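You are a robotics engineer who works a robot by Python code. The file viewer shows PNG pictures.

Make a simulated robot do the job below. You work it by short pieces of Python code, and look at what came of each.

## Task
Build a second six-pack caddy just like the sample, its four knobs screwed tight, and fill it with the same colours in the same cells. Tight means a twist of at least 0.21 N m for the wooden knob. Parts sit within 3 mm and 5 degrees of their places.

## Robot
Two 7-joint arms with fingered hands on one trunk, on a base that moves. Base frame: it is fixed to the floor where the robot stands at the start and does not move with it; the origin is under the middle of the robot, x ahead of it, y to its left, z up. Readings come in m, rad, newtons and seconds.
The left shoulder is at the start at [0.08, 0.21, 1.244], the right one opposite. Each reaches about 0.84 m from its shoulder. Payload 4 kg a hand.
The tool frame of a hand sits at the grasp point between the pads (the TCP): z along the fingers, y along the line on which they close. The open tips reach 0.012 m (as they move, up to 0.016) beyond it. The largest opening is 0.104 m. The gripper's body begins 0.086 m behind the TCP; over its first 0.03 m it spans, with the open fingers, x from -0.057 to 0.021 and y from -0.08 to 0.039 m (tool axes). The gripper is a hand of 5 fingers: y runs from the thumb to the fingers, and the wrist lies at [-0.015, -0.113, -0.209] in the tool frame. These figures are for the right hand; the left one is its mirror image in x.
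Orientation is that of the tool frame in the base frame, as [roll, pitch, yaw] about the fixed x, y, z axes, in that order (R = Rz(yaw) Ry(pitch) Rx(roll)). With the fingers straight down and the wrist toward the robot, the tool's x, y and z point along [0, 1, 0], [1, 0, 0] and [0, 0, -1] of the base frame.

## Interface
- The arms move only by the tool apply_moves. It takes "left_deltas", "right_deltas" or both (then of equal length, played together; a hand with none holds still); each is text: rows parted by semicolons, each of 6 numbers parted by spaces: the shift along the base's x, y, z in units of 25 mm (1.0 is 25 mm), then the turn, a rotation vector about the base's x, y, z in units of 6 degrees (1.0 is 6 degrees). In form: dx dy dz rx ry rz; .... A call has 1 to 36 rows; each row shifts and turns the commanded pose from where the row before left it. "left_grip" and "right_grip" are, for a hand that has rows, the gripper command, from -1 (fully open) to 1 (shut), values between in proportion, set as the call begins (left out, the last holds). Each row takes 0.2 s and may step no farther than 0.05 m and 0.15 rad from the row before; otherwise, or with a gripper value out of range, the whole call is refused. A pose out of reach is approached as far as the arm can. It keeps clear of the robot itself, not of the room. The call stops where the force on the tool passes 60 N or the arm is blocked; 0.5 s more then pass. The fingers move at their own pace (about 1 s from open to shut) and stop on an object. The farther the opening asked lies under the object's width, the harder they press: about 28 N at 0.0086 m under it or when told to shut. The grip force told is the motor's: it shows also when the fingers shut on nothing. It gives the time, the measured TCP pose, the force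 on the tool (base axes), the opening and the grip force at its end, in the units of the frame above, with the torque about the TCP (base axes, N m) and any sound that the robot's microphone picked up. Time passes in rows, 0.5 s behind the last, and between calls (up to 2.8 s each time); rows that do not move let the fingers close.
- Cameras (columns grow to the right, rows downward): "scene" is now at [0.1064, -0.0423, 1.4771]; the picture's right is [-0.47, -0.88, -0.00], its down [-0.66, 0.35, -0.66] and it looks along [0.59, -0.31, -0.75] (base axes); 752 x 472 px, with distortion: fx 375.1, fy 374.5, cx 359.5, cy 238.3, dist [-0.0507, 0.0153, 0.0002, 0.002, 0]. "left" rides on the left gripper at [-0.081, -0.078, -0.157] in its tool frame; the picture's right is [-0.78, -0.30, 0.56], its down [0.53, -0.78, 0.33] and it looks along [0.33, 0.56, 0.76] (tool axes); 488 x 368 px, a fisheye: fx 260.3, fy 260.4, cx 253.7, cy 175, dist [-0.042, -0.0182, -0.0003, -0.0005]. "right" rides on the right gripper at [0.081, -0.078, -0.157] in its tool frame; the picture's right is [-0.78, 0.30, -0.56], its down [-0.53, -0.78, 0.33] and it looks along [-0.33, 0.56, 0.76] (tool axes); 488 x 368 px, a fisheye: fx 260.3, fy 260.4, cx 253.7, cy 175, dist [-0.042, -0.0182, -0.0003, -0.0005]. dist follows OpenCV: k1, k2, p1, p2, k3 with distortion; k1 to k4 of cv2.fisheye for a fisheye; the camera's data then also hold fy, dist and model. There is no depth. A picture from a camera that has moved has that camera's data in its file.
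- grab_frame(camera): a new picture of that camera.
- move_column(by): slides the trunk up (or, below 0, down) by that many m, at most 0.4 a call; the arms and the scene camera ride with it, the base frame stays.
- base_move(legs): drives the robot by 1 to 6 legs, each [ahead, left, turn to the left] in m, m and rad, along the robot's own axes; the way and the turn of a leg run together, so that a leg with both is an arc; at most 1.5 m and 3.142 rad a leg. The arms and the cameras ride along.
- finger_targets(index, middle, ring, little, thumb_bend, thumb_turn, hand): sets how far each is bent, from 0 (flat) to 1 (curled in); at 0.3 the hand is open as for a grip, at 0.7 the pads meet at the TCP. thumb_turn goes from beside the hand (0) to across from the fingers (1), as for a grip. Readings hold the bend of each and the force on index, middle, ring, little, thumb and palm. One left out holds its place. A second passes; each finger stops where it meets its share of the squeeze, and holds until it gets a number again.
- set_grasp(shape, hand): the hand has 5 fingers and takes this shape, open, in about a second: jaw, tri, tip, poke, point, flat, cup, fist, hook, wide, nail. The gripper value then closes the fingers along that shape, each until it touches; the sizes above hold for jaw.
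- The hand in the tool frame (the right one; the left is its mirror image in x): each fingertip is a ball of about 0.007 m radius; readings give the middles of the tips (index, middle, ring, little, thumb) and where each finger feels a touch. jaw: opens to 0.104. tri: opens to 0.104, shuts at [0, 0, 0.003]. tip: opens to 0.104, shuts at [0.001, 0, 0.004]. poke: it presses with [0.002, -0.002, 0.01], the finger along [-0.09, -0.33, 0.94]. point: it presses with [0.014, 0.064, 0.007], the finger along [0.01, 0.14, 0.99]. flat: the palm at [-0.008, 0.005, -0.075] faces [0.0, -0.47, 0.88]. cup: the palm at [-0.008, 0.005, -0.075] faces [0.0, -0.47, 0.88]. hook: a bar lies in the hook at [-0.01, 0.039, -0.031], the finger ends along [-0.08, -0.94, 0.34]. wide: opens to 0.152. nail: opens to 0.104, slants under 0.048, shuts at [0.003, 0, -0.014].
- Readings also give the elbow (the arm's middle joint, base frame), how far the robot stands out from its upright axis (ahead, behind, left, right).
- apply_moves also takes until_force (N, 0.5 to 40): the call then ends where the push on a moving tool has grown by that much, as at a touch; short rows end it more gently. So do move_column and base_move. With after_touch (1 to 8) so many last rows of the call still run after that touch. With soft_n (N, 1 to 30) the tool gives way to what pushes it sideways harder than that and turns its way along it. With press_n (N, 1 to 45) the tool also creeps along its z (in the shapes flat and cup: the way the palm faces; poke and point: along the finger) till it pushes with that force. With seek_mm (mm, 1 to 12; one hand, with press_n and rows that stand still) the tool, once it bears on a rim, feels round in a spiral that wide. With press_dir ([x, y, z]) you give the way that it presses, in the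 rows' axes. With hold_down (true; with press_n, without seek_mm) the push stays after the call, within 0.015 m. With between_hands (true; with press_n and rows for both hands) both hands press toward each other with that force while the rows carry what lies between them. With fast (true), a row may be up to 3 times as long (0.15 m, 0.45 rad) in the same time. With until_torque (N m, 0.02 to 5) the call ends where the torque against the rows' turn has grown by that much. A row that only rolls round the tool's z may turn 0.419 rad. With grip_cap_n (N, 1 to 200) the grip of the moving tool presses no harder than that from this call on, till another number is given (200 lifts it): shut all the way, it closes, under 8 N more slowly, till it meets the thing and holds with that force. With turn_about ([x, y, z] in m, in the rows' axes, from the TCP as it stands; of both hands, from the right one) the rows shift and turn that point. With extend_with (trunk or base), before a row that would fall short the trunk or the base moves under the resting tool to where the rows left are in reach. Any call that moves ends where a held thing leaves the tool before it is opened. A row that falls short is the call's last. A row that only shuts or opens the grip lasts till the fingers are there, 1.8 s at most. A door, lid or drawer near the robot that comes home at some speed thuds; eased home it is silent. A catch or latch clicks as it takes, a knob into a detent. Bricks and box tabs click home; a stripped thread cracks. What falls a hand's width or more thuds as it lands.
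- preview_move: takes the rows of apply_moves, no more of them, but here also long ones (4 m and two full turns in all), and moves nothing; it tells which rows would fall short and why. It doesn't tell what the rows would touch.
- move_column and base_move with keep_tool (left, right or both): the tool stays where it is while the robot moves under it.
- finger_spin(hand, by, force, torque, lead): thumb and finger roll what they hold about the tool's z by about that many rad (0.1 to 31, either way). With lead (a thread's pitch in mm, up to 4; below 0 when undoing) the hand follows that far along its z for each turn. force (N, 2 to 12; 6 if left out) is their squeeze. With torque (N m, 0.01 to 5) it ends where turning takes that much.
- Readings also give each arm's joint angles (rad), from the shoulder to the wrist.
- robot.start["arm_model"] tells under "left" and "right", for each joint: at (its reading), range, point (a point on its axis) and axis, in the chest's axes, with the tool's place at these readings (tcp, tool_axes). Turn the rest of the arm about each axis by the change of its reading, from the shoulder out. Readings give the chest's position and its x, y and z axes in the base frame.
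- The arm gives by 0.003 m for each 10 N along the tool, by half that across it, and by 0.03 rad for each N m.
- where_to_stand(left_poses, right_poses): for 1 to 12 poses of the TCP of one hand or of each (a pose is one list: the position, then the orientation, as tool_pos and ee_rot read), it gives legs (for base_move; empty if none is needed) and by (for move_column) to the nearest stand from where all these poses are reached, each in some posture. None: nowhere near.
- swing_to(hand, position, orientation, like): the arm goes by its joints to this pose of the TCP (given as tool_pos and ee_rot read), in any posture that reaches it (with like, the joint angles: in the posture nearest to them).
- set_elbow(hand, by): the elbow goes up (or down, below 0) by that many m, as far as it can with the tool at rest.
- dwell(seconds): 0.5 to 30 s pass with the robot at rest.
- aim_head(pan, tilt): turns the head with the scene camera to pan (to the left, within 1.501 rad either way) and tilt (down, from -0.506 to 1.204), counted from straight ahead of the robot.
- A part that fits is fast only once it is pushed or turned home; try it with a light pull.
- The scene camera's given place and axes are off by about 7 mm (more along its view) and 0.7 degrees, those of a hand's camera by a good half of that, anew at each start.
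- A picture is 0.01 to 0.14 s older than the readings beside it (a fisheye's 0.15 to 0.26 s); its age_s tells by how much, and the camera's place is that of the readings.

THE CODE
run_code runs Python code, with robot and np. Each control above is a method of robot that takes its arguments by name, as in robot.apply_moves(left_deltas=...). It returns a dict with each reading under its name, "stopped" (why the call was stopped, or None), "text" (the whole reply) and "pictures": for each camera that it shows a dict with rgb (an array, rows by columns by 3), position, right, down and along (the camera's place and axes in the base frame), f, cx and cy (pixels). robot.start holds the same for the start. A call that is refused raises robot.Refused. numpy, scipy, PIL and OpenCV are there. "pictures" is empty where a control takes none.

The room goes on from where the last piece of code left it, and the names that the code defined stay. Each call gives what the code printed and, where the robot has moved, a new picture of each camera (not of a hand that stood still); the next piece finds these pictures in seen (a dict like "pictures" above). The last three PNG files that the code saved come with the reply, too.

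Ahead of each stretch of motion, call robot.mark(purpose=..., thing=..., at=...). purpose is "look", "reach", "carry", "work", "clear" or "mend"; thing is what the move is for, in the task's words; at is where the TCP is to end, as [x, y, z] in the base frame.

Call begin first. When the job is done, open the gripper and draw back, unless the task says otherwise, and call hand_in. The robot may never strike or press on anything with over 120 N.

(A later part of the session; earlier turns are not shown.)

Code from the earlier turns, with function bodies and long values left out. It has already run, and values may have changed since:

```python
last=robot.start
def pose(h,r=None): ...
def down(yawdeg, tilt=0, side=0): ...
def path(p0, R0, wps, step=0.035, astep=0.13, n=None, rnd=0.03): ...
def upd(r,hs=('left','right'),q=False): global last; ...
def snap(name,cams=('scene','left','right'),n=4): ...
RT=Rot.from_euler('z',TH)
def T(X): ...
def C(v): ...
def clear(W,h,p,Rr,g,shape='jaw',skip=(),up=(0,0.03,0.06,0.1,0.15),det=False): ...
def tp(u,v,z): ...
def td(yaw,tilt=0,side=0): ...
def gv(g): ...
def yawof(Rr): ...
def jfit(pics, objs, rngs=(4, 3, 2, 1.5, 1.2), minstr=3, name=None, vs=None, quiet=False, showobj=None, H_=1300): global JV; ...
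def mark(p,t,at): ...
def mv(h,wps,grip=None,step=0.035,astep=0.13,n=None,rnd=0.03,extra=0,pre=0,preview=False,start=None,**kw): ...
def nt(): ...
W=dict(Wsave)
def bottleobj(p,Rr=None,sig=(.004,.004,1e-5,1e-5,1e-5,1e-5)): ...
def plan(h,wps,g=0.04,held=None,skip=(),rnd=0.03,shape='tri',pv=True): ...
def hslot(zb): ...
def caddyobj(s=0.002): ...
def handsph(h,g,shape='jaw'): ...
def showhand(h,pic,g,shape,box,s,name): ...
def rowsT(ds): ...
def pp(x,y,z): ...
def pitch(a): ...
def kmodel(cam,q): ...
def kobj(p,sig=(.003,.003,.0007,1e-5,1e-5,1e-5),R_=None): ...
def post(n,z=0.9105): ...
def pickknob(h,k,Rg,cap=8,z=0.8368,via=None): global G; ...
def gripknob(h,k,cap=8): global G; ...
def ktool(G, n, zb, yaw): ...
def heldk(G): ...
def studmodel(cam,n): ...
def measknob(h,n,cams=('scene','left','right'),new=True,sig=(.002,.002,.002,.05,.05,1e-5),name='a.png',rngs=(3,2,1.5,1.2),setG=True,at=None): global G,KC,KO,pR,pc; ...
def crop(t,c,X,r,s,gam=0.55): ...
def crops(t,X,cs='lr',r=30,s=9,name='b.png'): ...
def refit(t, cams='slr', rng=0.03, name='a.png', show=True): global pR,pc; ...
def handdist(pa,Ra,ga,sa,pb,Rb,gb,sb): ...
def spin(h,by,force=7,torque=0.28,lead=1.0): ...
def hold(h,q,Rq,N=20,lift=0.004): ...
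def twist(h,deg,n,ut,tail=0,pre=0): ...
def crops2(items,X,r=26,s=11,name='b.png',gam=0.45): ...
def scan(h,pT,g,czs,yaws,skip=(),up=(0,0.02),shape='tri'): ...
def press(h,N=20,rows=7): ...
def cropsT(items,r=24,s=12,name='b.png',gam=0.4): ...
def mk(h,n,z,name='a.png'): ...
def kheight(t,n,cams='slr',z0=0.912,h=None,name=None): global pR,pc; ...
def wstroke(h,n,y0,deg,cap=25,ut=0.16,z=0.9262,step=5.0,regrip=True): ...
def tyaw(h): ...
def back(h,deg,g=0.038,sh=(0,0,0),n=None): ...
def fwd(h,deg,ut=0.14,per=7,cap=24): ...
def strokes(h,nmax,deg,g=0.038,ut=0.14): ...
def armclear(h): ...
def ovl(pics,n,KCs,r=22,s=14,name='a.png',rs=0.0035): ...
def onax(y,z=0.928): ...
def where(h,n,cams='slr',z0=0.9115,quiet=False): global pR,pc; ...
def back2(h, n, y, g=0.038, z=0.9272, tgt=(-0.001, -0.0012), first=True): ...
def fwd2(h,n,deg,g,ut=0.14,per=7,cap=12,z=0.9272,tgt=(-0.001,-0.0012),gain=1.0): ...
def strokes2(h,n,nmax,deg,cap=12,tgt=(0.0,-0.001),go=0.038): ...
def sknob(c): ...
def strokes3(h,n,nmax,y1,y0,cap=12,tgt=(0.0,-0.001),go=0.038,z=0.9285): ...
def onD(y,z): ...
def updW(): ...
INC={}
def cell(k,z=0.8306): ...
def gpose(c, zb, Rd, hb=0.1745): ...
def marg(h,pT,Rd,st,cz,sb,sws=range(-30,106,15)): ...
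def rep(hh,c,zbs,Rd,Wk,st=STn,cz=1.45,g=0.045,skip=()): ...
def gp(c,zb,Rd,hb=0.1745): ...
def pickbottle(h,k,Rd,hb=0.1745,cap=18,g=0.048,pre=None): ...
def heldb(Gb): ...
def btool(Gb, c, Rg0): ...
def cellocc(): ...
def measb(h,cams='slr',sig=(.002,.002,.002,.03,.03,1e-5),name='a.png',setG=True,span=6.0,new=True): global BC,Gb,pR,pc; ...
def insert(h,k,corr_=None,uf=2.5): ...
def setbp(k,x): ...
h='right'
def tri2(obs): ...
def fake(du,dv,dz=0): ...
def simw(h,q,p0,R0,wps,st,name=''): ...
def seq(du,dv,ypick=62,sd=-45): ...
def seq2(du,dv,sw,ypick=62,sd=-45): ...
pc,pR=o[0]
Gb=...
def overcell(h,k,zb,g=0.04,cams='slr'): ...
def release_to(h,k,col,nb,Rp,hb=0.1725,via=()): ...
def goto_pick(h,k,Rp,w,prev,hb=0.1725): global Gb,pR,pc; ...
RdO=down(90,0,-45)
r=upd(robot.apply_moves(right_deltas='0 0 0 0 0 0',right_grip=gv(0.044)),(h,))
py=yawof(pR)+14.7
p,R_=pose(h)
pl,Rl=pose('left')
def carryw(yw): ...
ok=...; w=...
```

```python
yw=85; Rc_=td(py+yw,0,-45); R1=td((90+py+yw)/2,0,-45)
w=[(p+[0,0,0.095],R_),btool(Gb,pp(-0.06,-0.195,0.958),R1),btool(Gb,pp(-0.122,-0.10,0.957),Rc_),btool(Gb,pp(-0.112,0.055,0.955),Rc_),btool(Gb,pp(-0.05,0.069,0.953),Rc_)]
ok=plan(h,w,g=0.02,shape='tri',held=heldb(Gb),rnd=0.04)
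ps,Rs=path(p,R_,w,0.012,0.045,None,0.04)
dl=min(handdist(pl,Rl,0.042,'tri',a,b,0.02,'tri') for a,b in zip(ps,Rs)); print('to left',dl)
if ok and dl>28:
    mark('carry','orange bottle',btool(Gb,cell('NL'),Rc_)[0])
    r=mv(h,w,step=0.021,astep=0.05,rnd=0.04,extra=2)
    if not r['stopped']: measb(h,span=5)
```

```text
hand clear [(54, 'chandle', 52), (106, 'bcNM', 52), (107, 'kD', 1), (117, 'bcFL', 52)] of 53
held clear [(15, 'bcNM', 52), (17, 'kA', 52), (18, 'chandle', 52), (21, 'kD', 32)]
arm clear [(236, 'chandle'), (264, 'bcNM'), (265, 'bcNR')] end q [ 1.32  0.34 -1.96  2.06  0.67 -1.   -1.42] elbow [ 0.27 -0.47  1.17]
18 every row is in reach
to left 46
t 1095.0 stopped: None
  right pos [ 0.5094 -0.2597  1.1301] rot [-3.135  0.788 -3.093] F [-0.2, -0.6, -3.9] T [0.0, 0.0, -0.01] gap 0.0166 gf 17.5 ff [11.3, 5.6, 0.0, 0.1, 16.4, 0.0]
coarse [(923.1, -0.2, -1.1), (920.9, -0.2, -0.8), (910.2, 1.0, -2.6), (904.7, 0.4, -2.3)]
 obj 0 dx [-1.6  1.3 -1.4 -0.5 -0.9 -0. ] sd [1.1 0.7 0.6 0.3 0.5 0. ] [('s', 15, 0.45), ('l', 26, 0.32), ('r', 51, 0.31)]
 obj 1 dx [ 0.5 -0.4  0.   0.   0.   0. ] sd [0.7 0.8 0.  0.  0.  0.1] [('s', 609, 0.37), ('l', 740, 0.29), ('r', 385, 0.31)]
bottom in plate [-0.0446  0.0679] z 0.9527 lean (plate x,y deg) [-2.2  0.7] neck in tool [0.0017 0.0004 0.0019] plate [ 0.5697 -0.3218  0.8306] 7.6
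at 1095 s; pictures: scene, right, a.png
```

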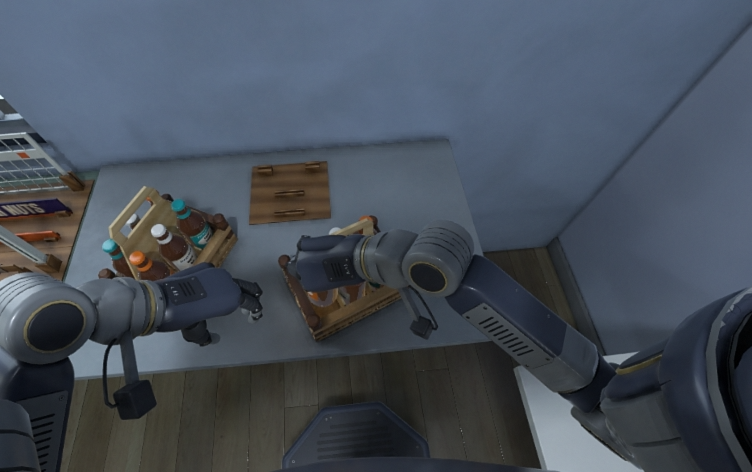

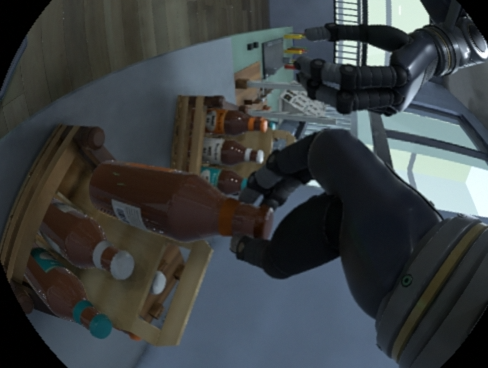

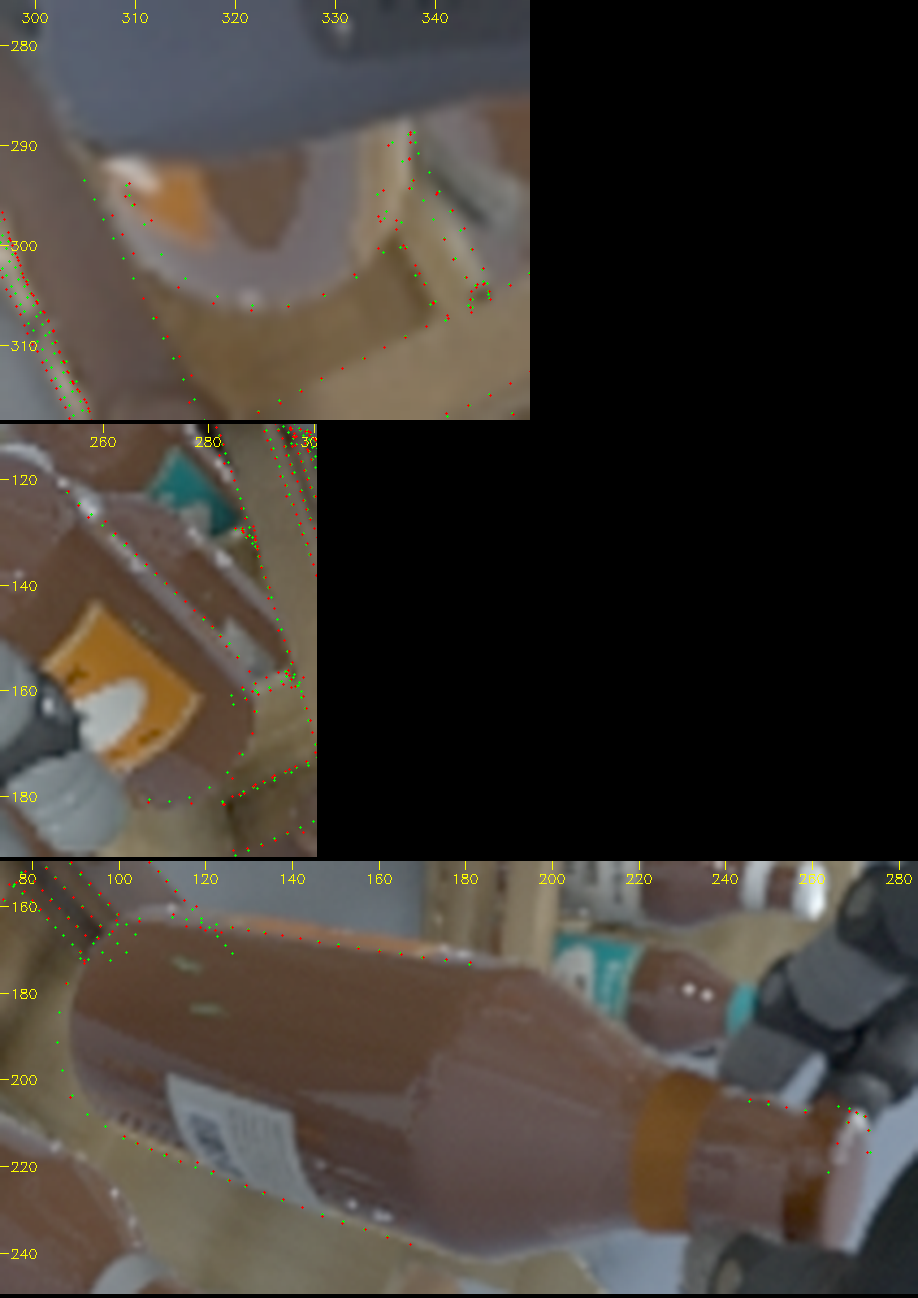

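```python
ok=overcell(h,'NL',0.919); print(ok)
```

```text
hand clear [(25, 'chandle', 4), (74, 'bcNM', 4), (82, 'bcFL', 4), (95, 'bcFM', 4)] of 5
held clear [(4, 'chandle', 4), (10, 'bcNM', 4), (12, 'bcFL', 4), (12, 'cp9', 4)]
arm clear [(201, 'chandle'), (230, 'bcNM'), (230, 'bcNR')] end q [ 1.19  0.38 -1.87  1.93  0.74 -0.91 -1.44] elbow [ 0.28 -0.47  1.17]
2 every row is in reach
at floor [(14, 'chandle'), (16, 'bcNM'), (40, 'bcFL'), (58, 'kA')]
5 every row is in reach
t 1096.4 stopped: None
  right pos [ 0.5261 -0.2578  1.0942] rot [-3.141  0.75  -3.097] F [0.4, -0.2, -4.9] T [-0.02, -0.01, -0.01] gap 0.0176 gf 17.9 ff [11.4, 5.6, 0.1, 0.1, 16.6, 0.0]
 obj 0 dx [ 0.4 -0.8  0.9 -0.1  0.4  0. ] sd [0.8 0.6 0.5 0.2 0.4 0. ] [('s', 23, 0.34), ('l', 22, 0.75), ('r', 51, 0.39)]
 obj 1 dx [-1.1  0.1 -0.   0.  -0.  -0. ] sd [0.7 0.7 0.  0.  0.  0.1] [('s', 581, 0.37), ('l', 726, 0.31), ('r', 387, 0.37)]
bottom in plate [-0.034   0.0675] z 0.9175 lean (plate x,y deg) [0.3 0.4] neck in tool [ 0.0007 -0.0002  0.0016] plate [ 0.5686 -0.3218  0.8306] 7.55
True
at 1098 s; pictures: scene, right, a.png
```

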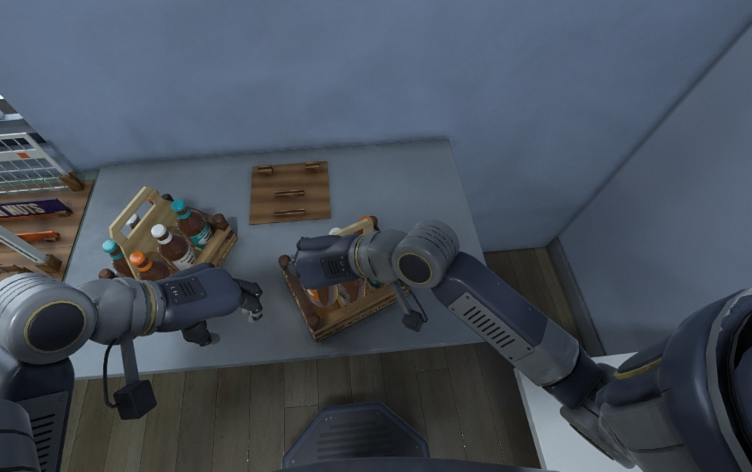

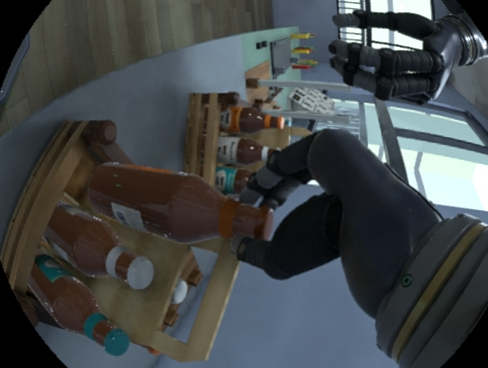

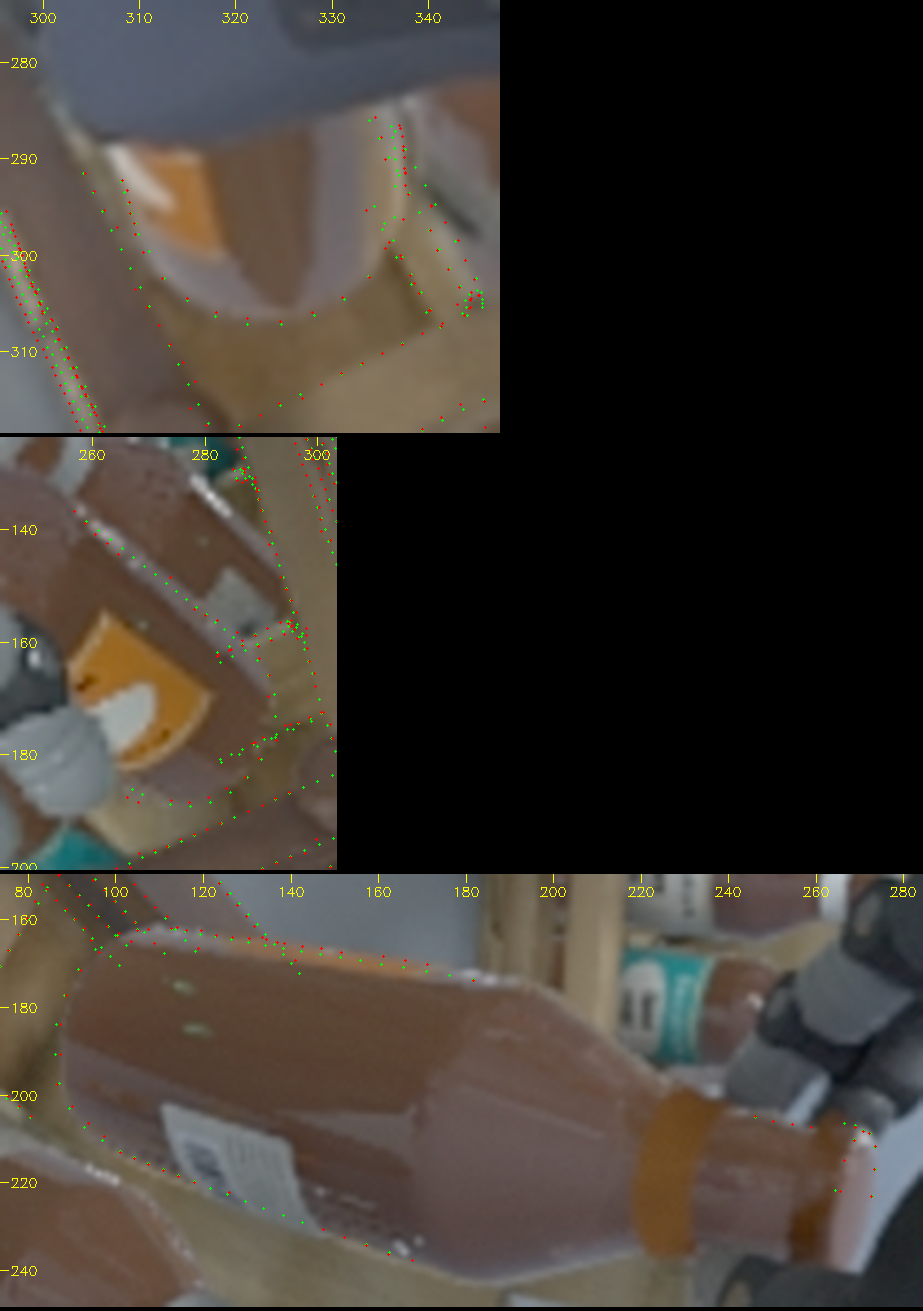

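```python
print(pR.inv().apply(cell('NL')-pc))
rest=insert(h,'NL',corr_=(-0.0005,0.0003)); print(rest,pose(h)[0])
measb(h,cams='slr',sig=(.001,.001,.002,.015,.015,1e-5),span=0,setG=False)
```

```text
[-0.035  0.068 -0.   ]
t 1105.8 stopped: stopped in row 19 (right hand): the force on the tool changed by as much as was asked; the commanded pose now lies on the row's line, as far along as the tool got
  right pos [ 0.5242 -0.2581  1.009 ] rot [ 3.141  0.752 -3.095] F [0.0, -0.5, -3.9] T [0.07, 0.04, 0.01] gap 0.0173 gf 18.1 ff [11.6, 5.2, 0.0, 0.0, 16.1, 0.0]
went 0.0852 of 0.0869 [[0.0076, 0.0125, 0.0053], [-0.0078, 0.0088, 0.0024], None, None, [-0.0003, -0.0146, 0.0032]] []
0.0017459584642158799 [ 0.5242 -0.2581  1.009 ]
 obj 0 dx [-0.4 -0.6 -0.3 -0.2  0.5  0. ] sd [0.8 0.6 0.6 0.3 0.5 0. ] [('s', 2, 0.7), ('l', 18, 0.43), ('r', 29, 0.42)]
 obj 1 dx [ 0.3  0.3  0.   0.   0.  -0. ] sd [0.7 0.6 0.  0.  0.  0.1] [('s', 488, 0.4), ('l', 718, 0.33), ('r', 358, 0.32)]
bottom in plate [-0.0375  0.0658] z 0.8321 lean (plate x,y deg) [0.6 0.7] neck in tool [ 0.0011 -0.0009  0.0016] plate [ 0.5689 -0.3215  0.8306] 7.54
at 1106 s; pictures: scene, right, a.png
```

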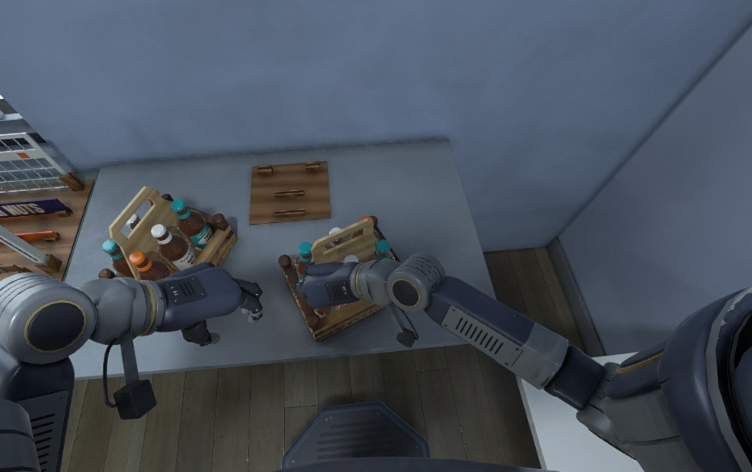

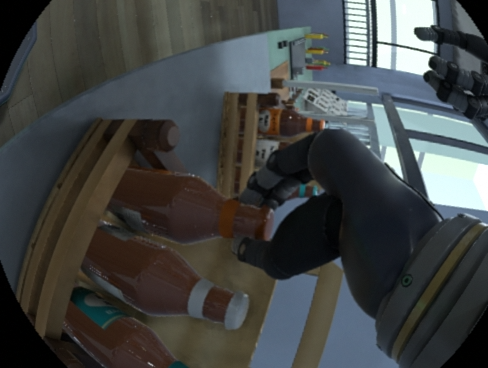

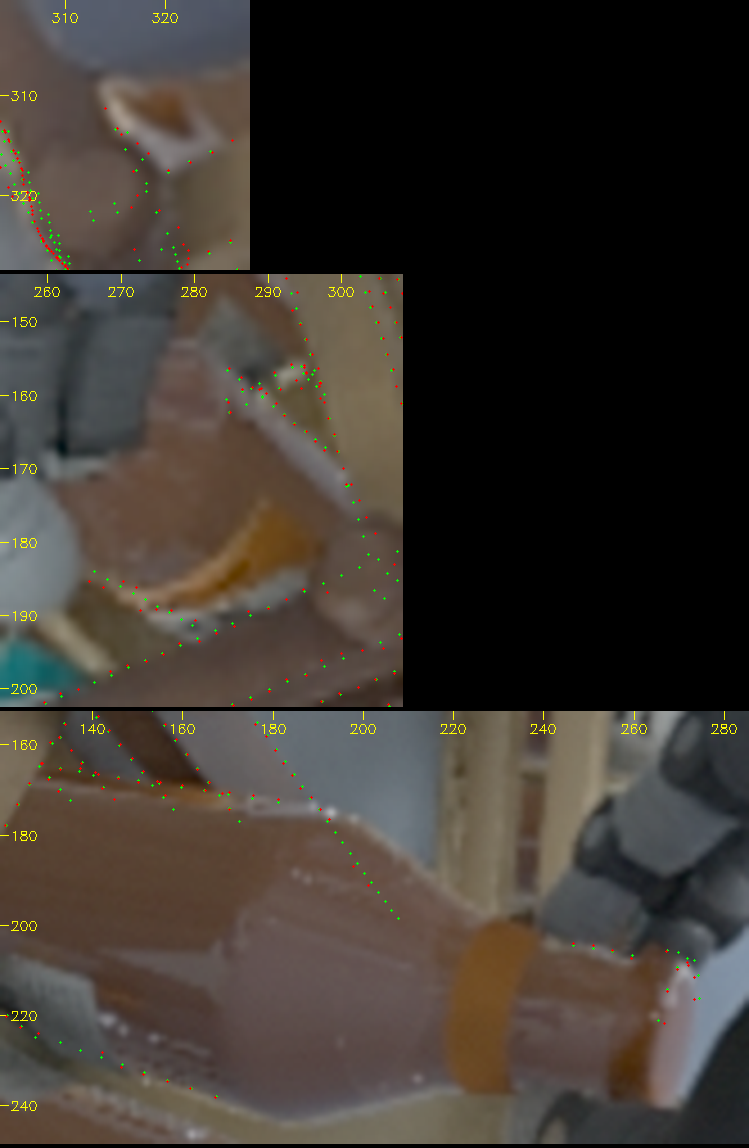

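```python
p,R_=pose(h); INC['NL']='orange'; updW()
Rend=td(95,0,-45)
w1=[(p+[0,0,0.05]+pR.apply([-0.008,0,0]),R_),(pp(-0.085,0.02,1.10),R_),(tp(0.53,-0.36,1.13),Rend)]
ok=plan(h,w1,g=0.044,shape='tri',rnd=0.03)
ps,Rs=path(p,R_,w1,0.012,0.045,None,0.03)
print('to left',min(handdist(pl,Rl,0.042,'tri',a,b,0.044,'tri') for a,b in zip(ps,Rs)), ok, w1[-1][0])
```

```text
hand clear [(5, 'bcNL', 0), (15, 'bcNM', 0), (15, 'chandle', 0), (42, 'bcFL', 0)] of 31
arm clear [(150, 'chandle'), (157, 'bcNM'), (158, 'bcNR')] end q [ 1.87  1.24 -2.2   2.14  1.78 -0.5  -2.08] elbow [ 0.16 -0.63  1.37]
11 every row is in reach
to left 75 True [ 0.4213 -0.4827  1.13  ]
at 1106 s; pictures: scene
```

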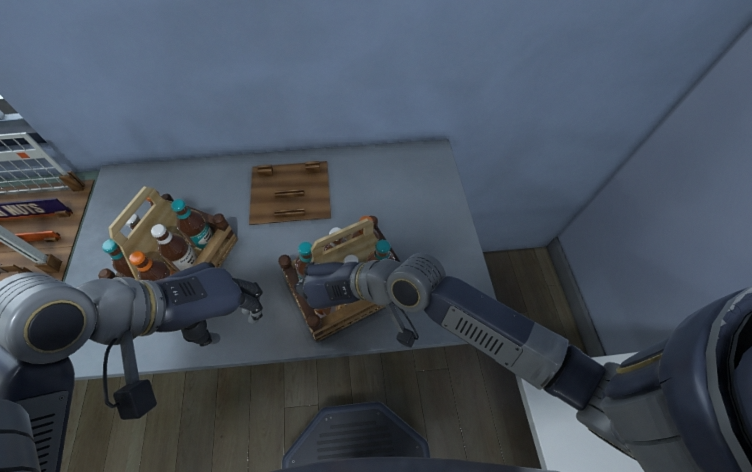

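```python
w1=[(p+[0,0,0.05]+pR.apply([-0.008,0,0]),R_),(pp(-0.085,0.02,1.10),R_),(tp(0.57,-0.36,1.10),R_)]
ok=plan(h,w1,g=0.044,shape='tri',rnd=0.03)
if ok:
    mark('clear','orange bottle',w1[-1][0])
    r=upd(robot.apply_moves(right_deltas='0 0 0 0 0 0',right_grip=gv(0.044)),(h,))
    print(r.get(h+'_touch'))
    if max(r[h+'_finger forces'])<1:
        r=mv(h,w1,rnd=0.03,step=0.03)
```

```text
hand clear [(5, 'bcNL', 0), (15, 'bcNM', 0), (15, 'chandle', 0), (42, 'bcFL', 0)] of 31
arm clear [(150, 'chandle'), (157, 'bcNM'), (158, 'bcNR')] end q [ 1.74  1.   -1.96  1.86  1.79 -0.91 -2.23] elbow [ 0.2  -0.61  1.29]
11 every row is in reach
t 1107.3 stopped: None
  right pos [ 0.5235 -0.257   1.008 ] rot [-3.14   0.752 -3.093] F [-0.4, -0.9, 0.6] T [-0.01, -0.03, -0.01] gap 0.0437 gf 0.1 ff [0.0, 0.0, 0.1, 0.0, 0.0, 0.0]
None
t 1110.3 stopped: None
  right pos [ 0.4596 -0.4956  1.0991] rot [-3.14   0.752 -3.094] F [-0.2, 0.4, 0.7] T [0.04, 0.02, 0.0] gap 0.0437 gf 0.1 ff [0.0, 0.1, 0.0, 0.0, 0.0, 0.1]
at 1110 s; pictures: scene, right
```

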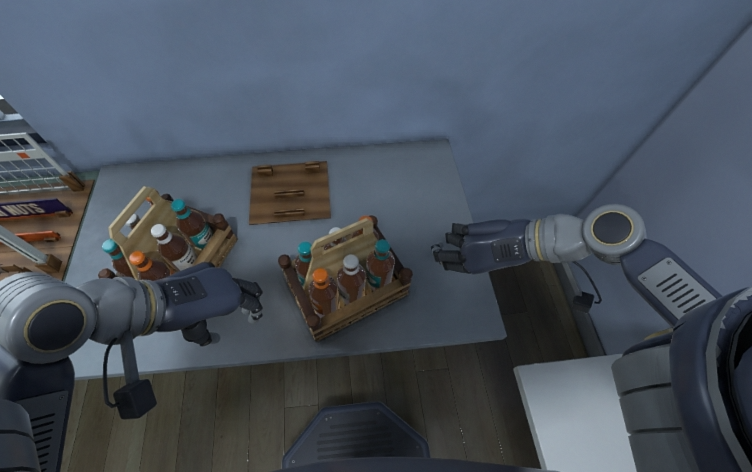

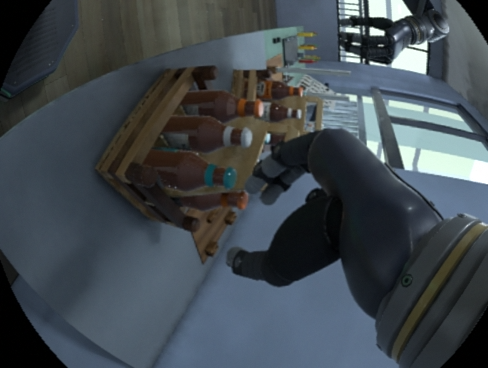

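```python
t=nt(); snap(t,('scene','left','right'),4)
from PIL import Image
s=C(t+'s')['rgb']; im=Image.fromarray(np.clip(s,0,255).astype(np.uint8)).crop((80,150,440,360)).resize((1440,840),Image.LANCZOS); im.save('b.png')
a=Image.fromarray(np.clip(C(t+'l')['rgb'],0,255).astype(np.uint8)).resize((976,736),Image.LANCZOS); b=Image.fromarray(np.clip(C(t+'r')['rgb'],0,255).astype(np.uint8)).crop((70,40,350,280)).resize((858,736),Image.LANCZOS)
c=Image.new('RGB',(976+858,736)); c.paste(a,(0,0)); c.paste(b,(976,0)); c.save('c.png')
ks=['NL','NM','NR','FL','FM','FR']
o=jfit([C(t+c) for c in 'slr'],[caddyobj(0.002)]+[bottleobj(cell(k),sig=(.002,.002,.003,.01,.01,1e-5)) for k in ks],name='a.png',showobj=[0,1,2,3,4,5,6],rngs=(3,2,1.5,1.2),minstr=2)
pc,pR=o[0]; print(pc,yawof(pR))
for k,x in zip(ks,o[1:]): print(k,INC[k],pR.inv().apply(x[0]-pc).round(4),np.degrees(pR.inv().apply(x[1].apply([0,0,1]))[:2]).round(1))
```

```text
obj 0 dx [ 1.  -0.4 -0.   0.  -0.  -0.1] sd [0.6 0.6 0.  0.  0.  0.1] [('s', 937, 0.37), ('l', 822, 0.35), ('r', 755, 0.3)]
 obj 1 dx [-0.3 -0.6  1.   0.2  0.3 -0. ] sd [1.  0.9 0.6 0.3 0.3 0. ] [('s', 57, 0.36), ('l', 31, 0.51), ('r', 38, 0.57)]
 obj 2 dx [-1.1  0.6  0.7 -0.2  0.1 -0. ] sd [0.9 0.8 0.6 0.3 0.3 0. ] [('s', 53, 0.56), ('l', 43, 0.41), ('r', 45, 0.43)]
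 obj 3 dx [-1.2 -1.3 -0.4 -0.1  0.5  0. ] sd [0.9 0.9 0.6 0.3 0.3 0. ] [('s', 52, 0.36), ('l', 39, 0.36), ('r', 38, 0.34)]
 obj 4 dx [-1.4  0.5  0.9  0.3 -0.5  0. ] sd [1.4 1.1 1.  0.4 0.4 0. ] [('s', 27, 0.2), ('l', 2, 0.23), ('r', 6, 0.17)]
 obj 5 dx [-0.2 -0.6 -0.1  0.2 -0.1 -0. ] sd [1.6 1.6 2.5 0.5 0.5 0. ] [('s', 5, 0.15)]
 obj 6 dx [-1.7  0.7 -0.1 -0.1 -0.4  0. ] sd [1.5 1.3 0.9 0.4 0.4 0. ] [('s', 4, 0.36), ('l', 3, 0.35), ('r', 21, 0.23)]
[ 0.5699 -0.3218  0.8306] 7.445644950529534
NL orange [-0.0364  0.0678  0.0009] [ 0.3 -0.3]
NM white [-0.0369  0.0011  0.0006] [0.2 0.2]
NR teal [-0.0372 -0.0688 -0.0004] [0.5 0. ]
FL teal [0.0326 0.0692 0.0009] [-0.5 -0.3]
FM white [ 0.0338 -0.0001 -0.0001] [-0.1 -0.2]
FR orange [ 0.0325 -0.0666 -0.0001] [-0.4  0.1]
at 1110 s; pictures: b.png, c.png, a.png
```

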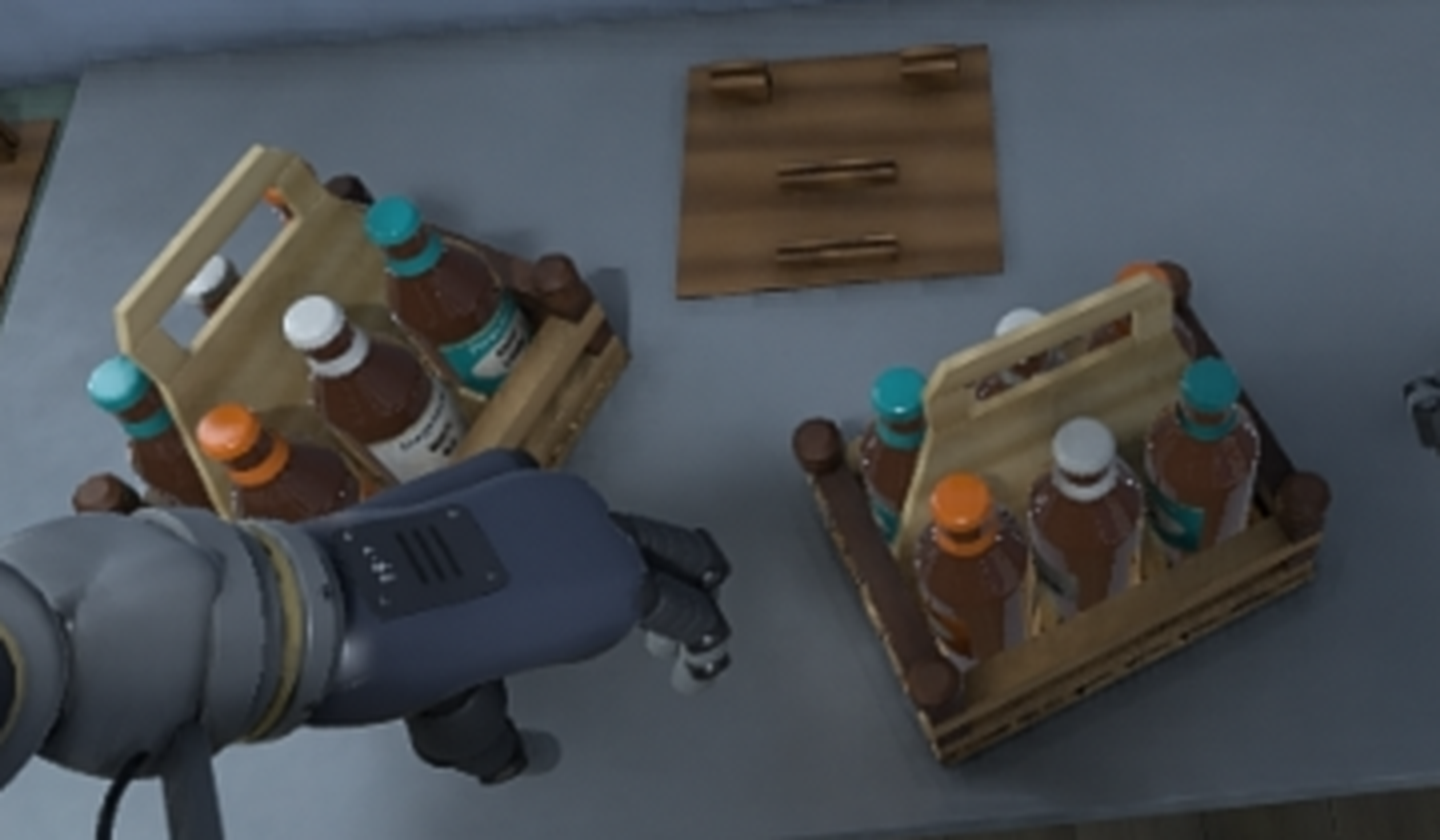

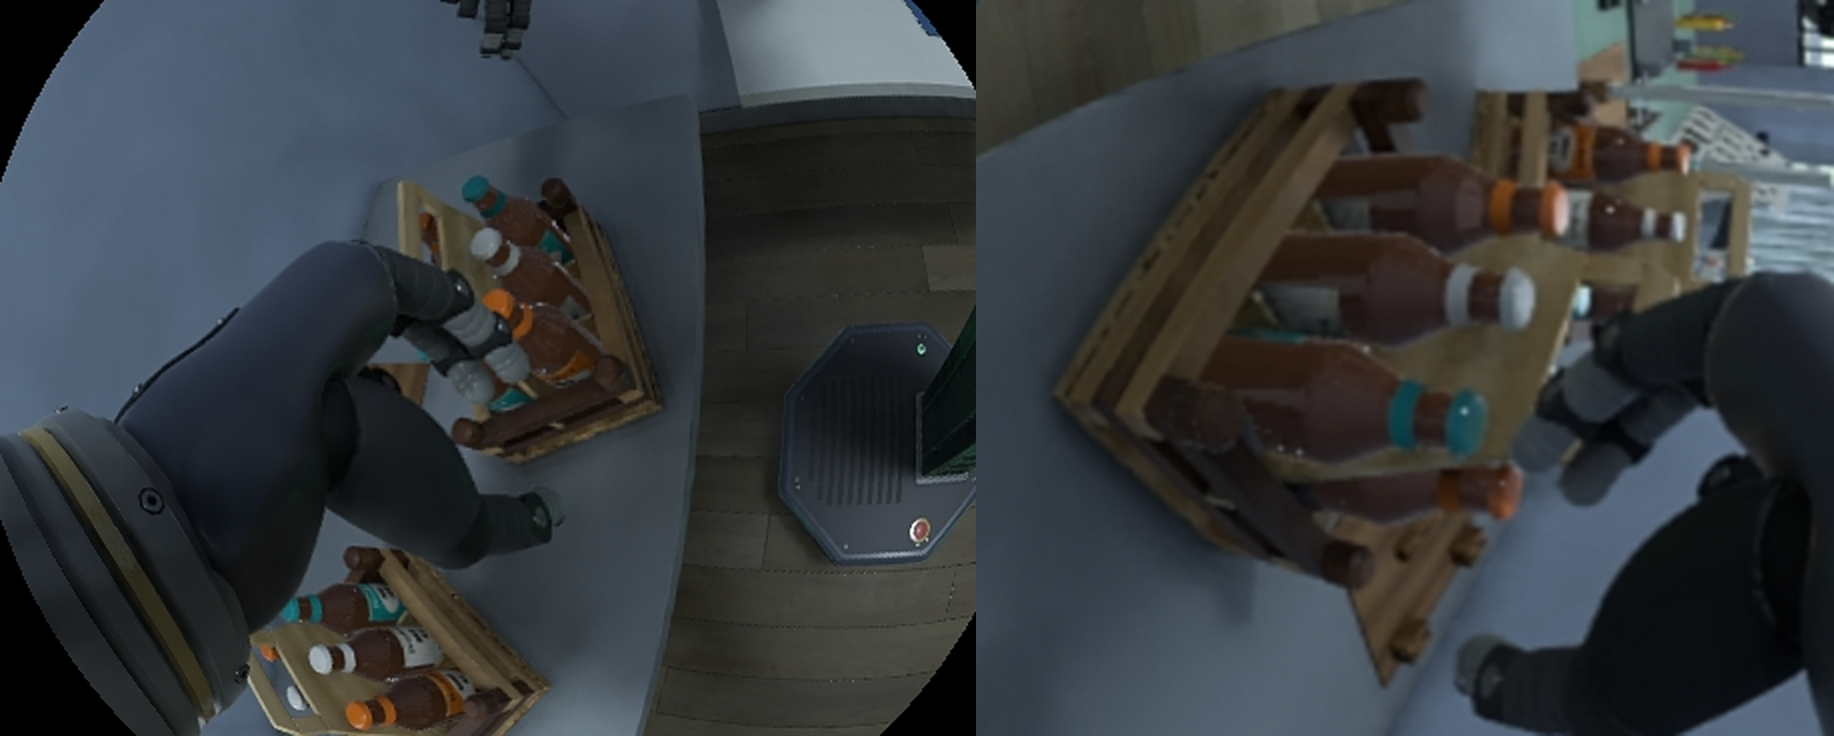

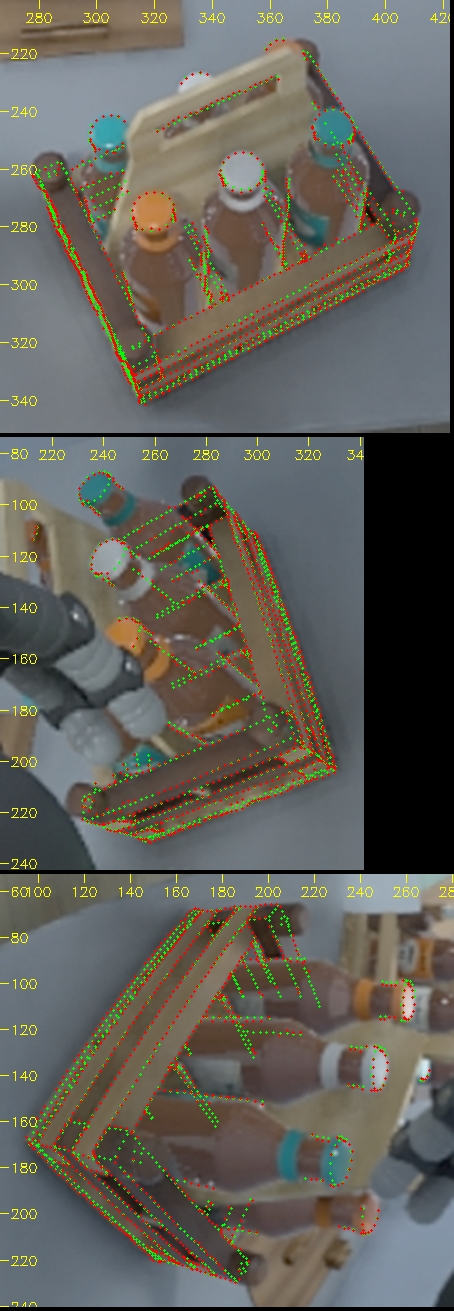

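```python
mark('clear','caddy',pose(h)[0])
r=upd(robot.apply_moves(left_deltas='0 0 0 0 0 0',right_deltas='0 0 0 0 0 0',left_grip=-1,right_grip=-1),('left','right'))
```

```text
t 1115.5 stopped: None
  left pos [ 0.4358 -0.1131  1.1509] rot [-3.139  0.004  0.301] F [0.1, -0.4, 0.6] T [-0.03, -0.01, 0.02] gap 0.0956 gf 0.0 ff [0.1, 0.0, 0.0, 0.0, 0.0, 0.0]
  right pos [ 0.4596 -0.4953  1.099 ] rot [ 3.142  0.751 -3.095] F [0.0, 0.3, -0.1] T [-0.01, -0.02, -0.03] gap 0.0958 gf 0.0 ff [0.0, 0.0, 0.0, 0.0, 0.0, 0.0]
at 1116 s; pictures: scene, right, left
```

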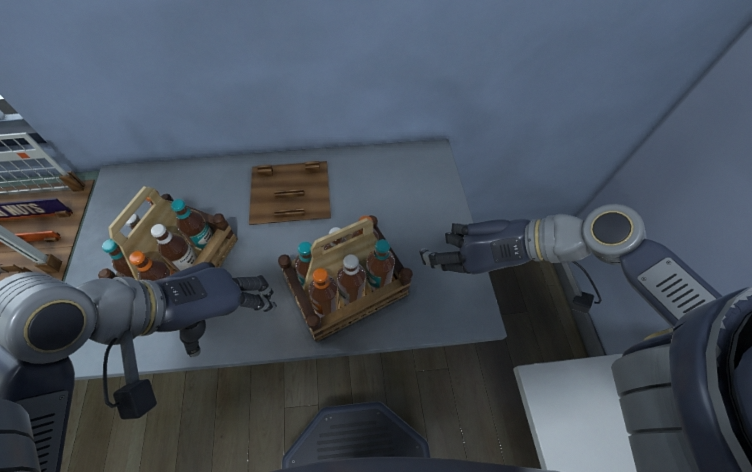

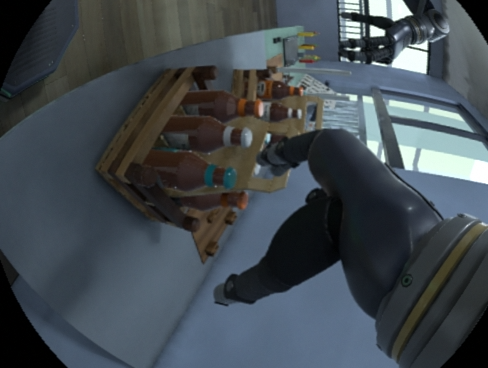

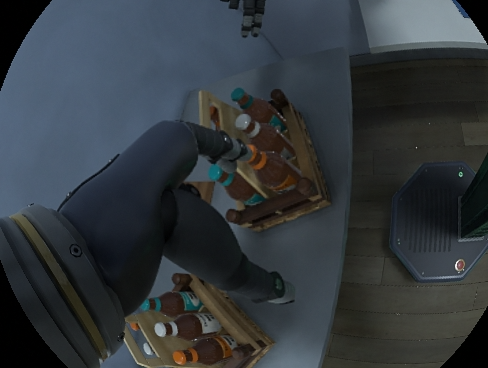

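Request:
hand_in()

```text
Handed in.
```

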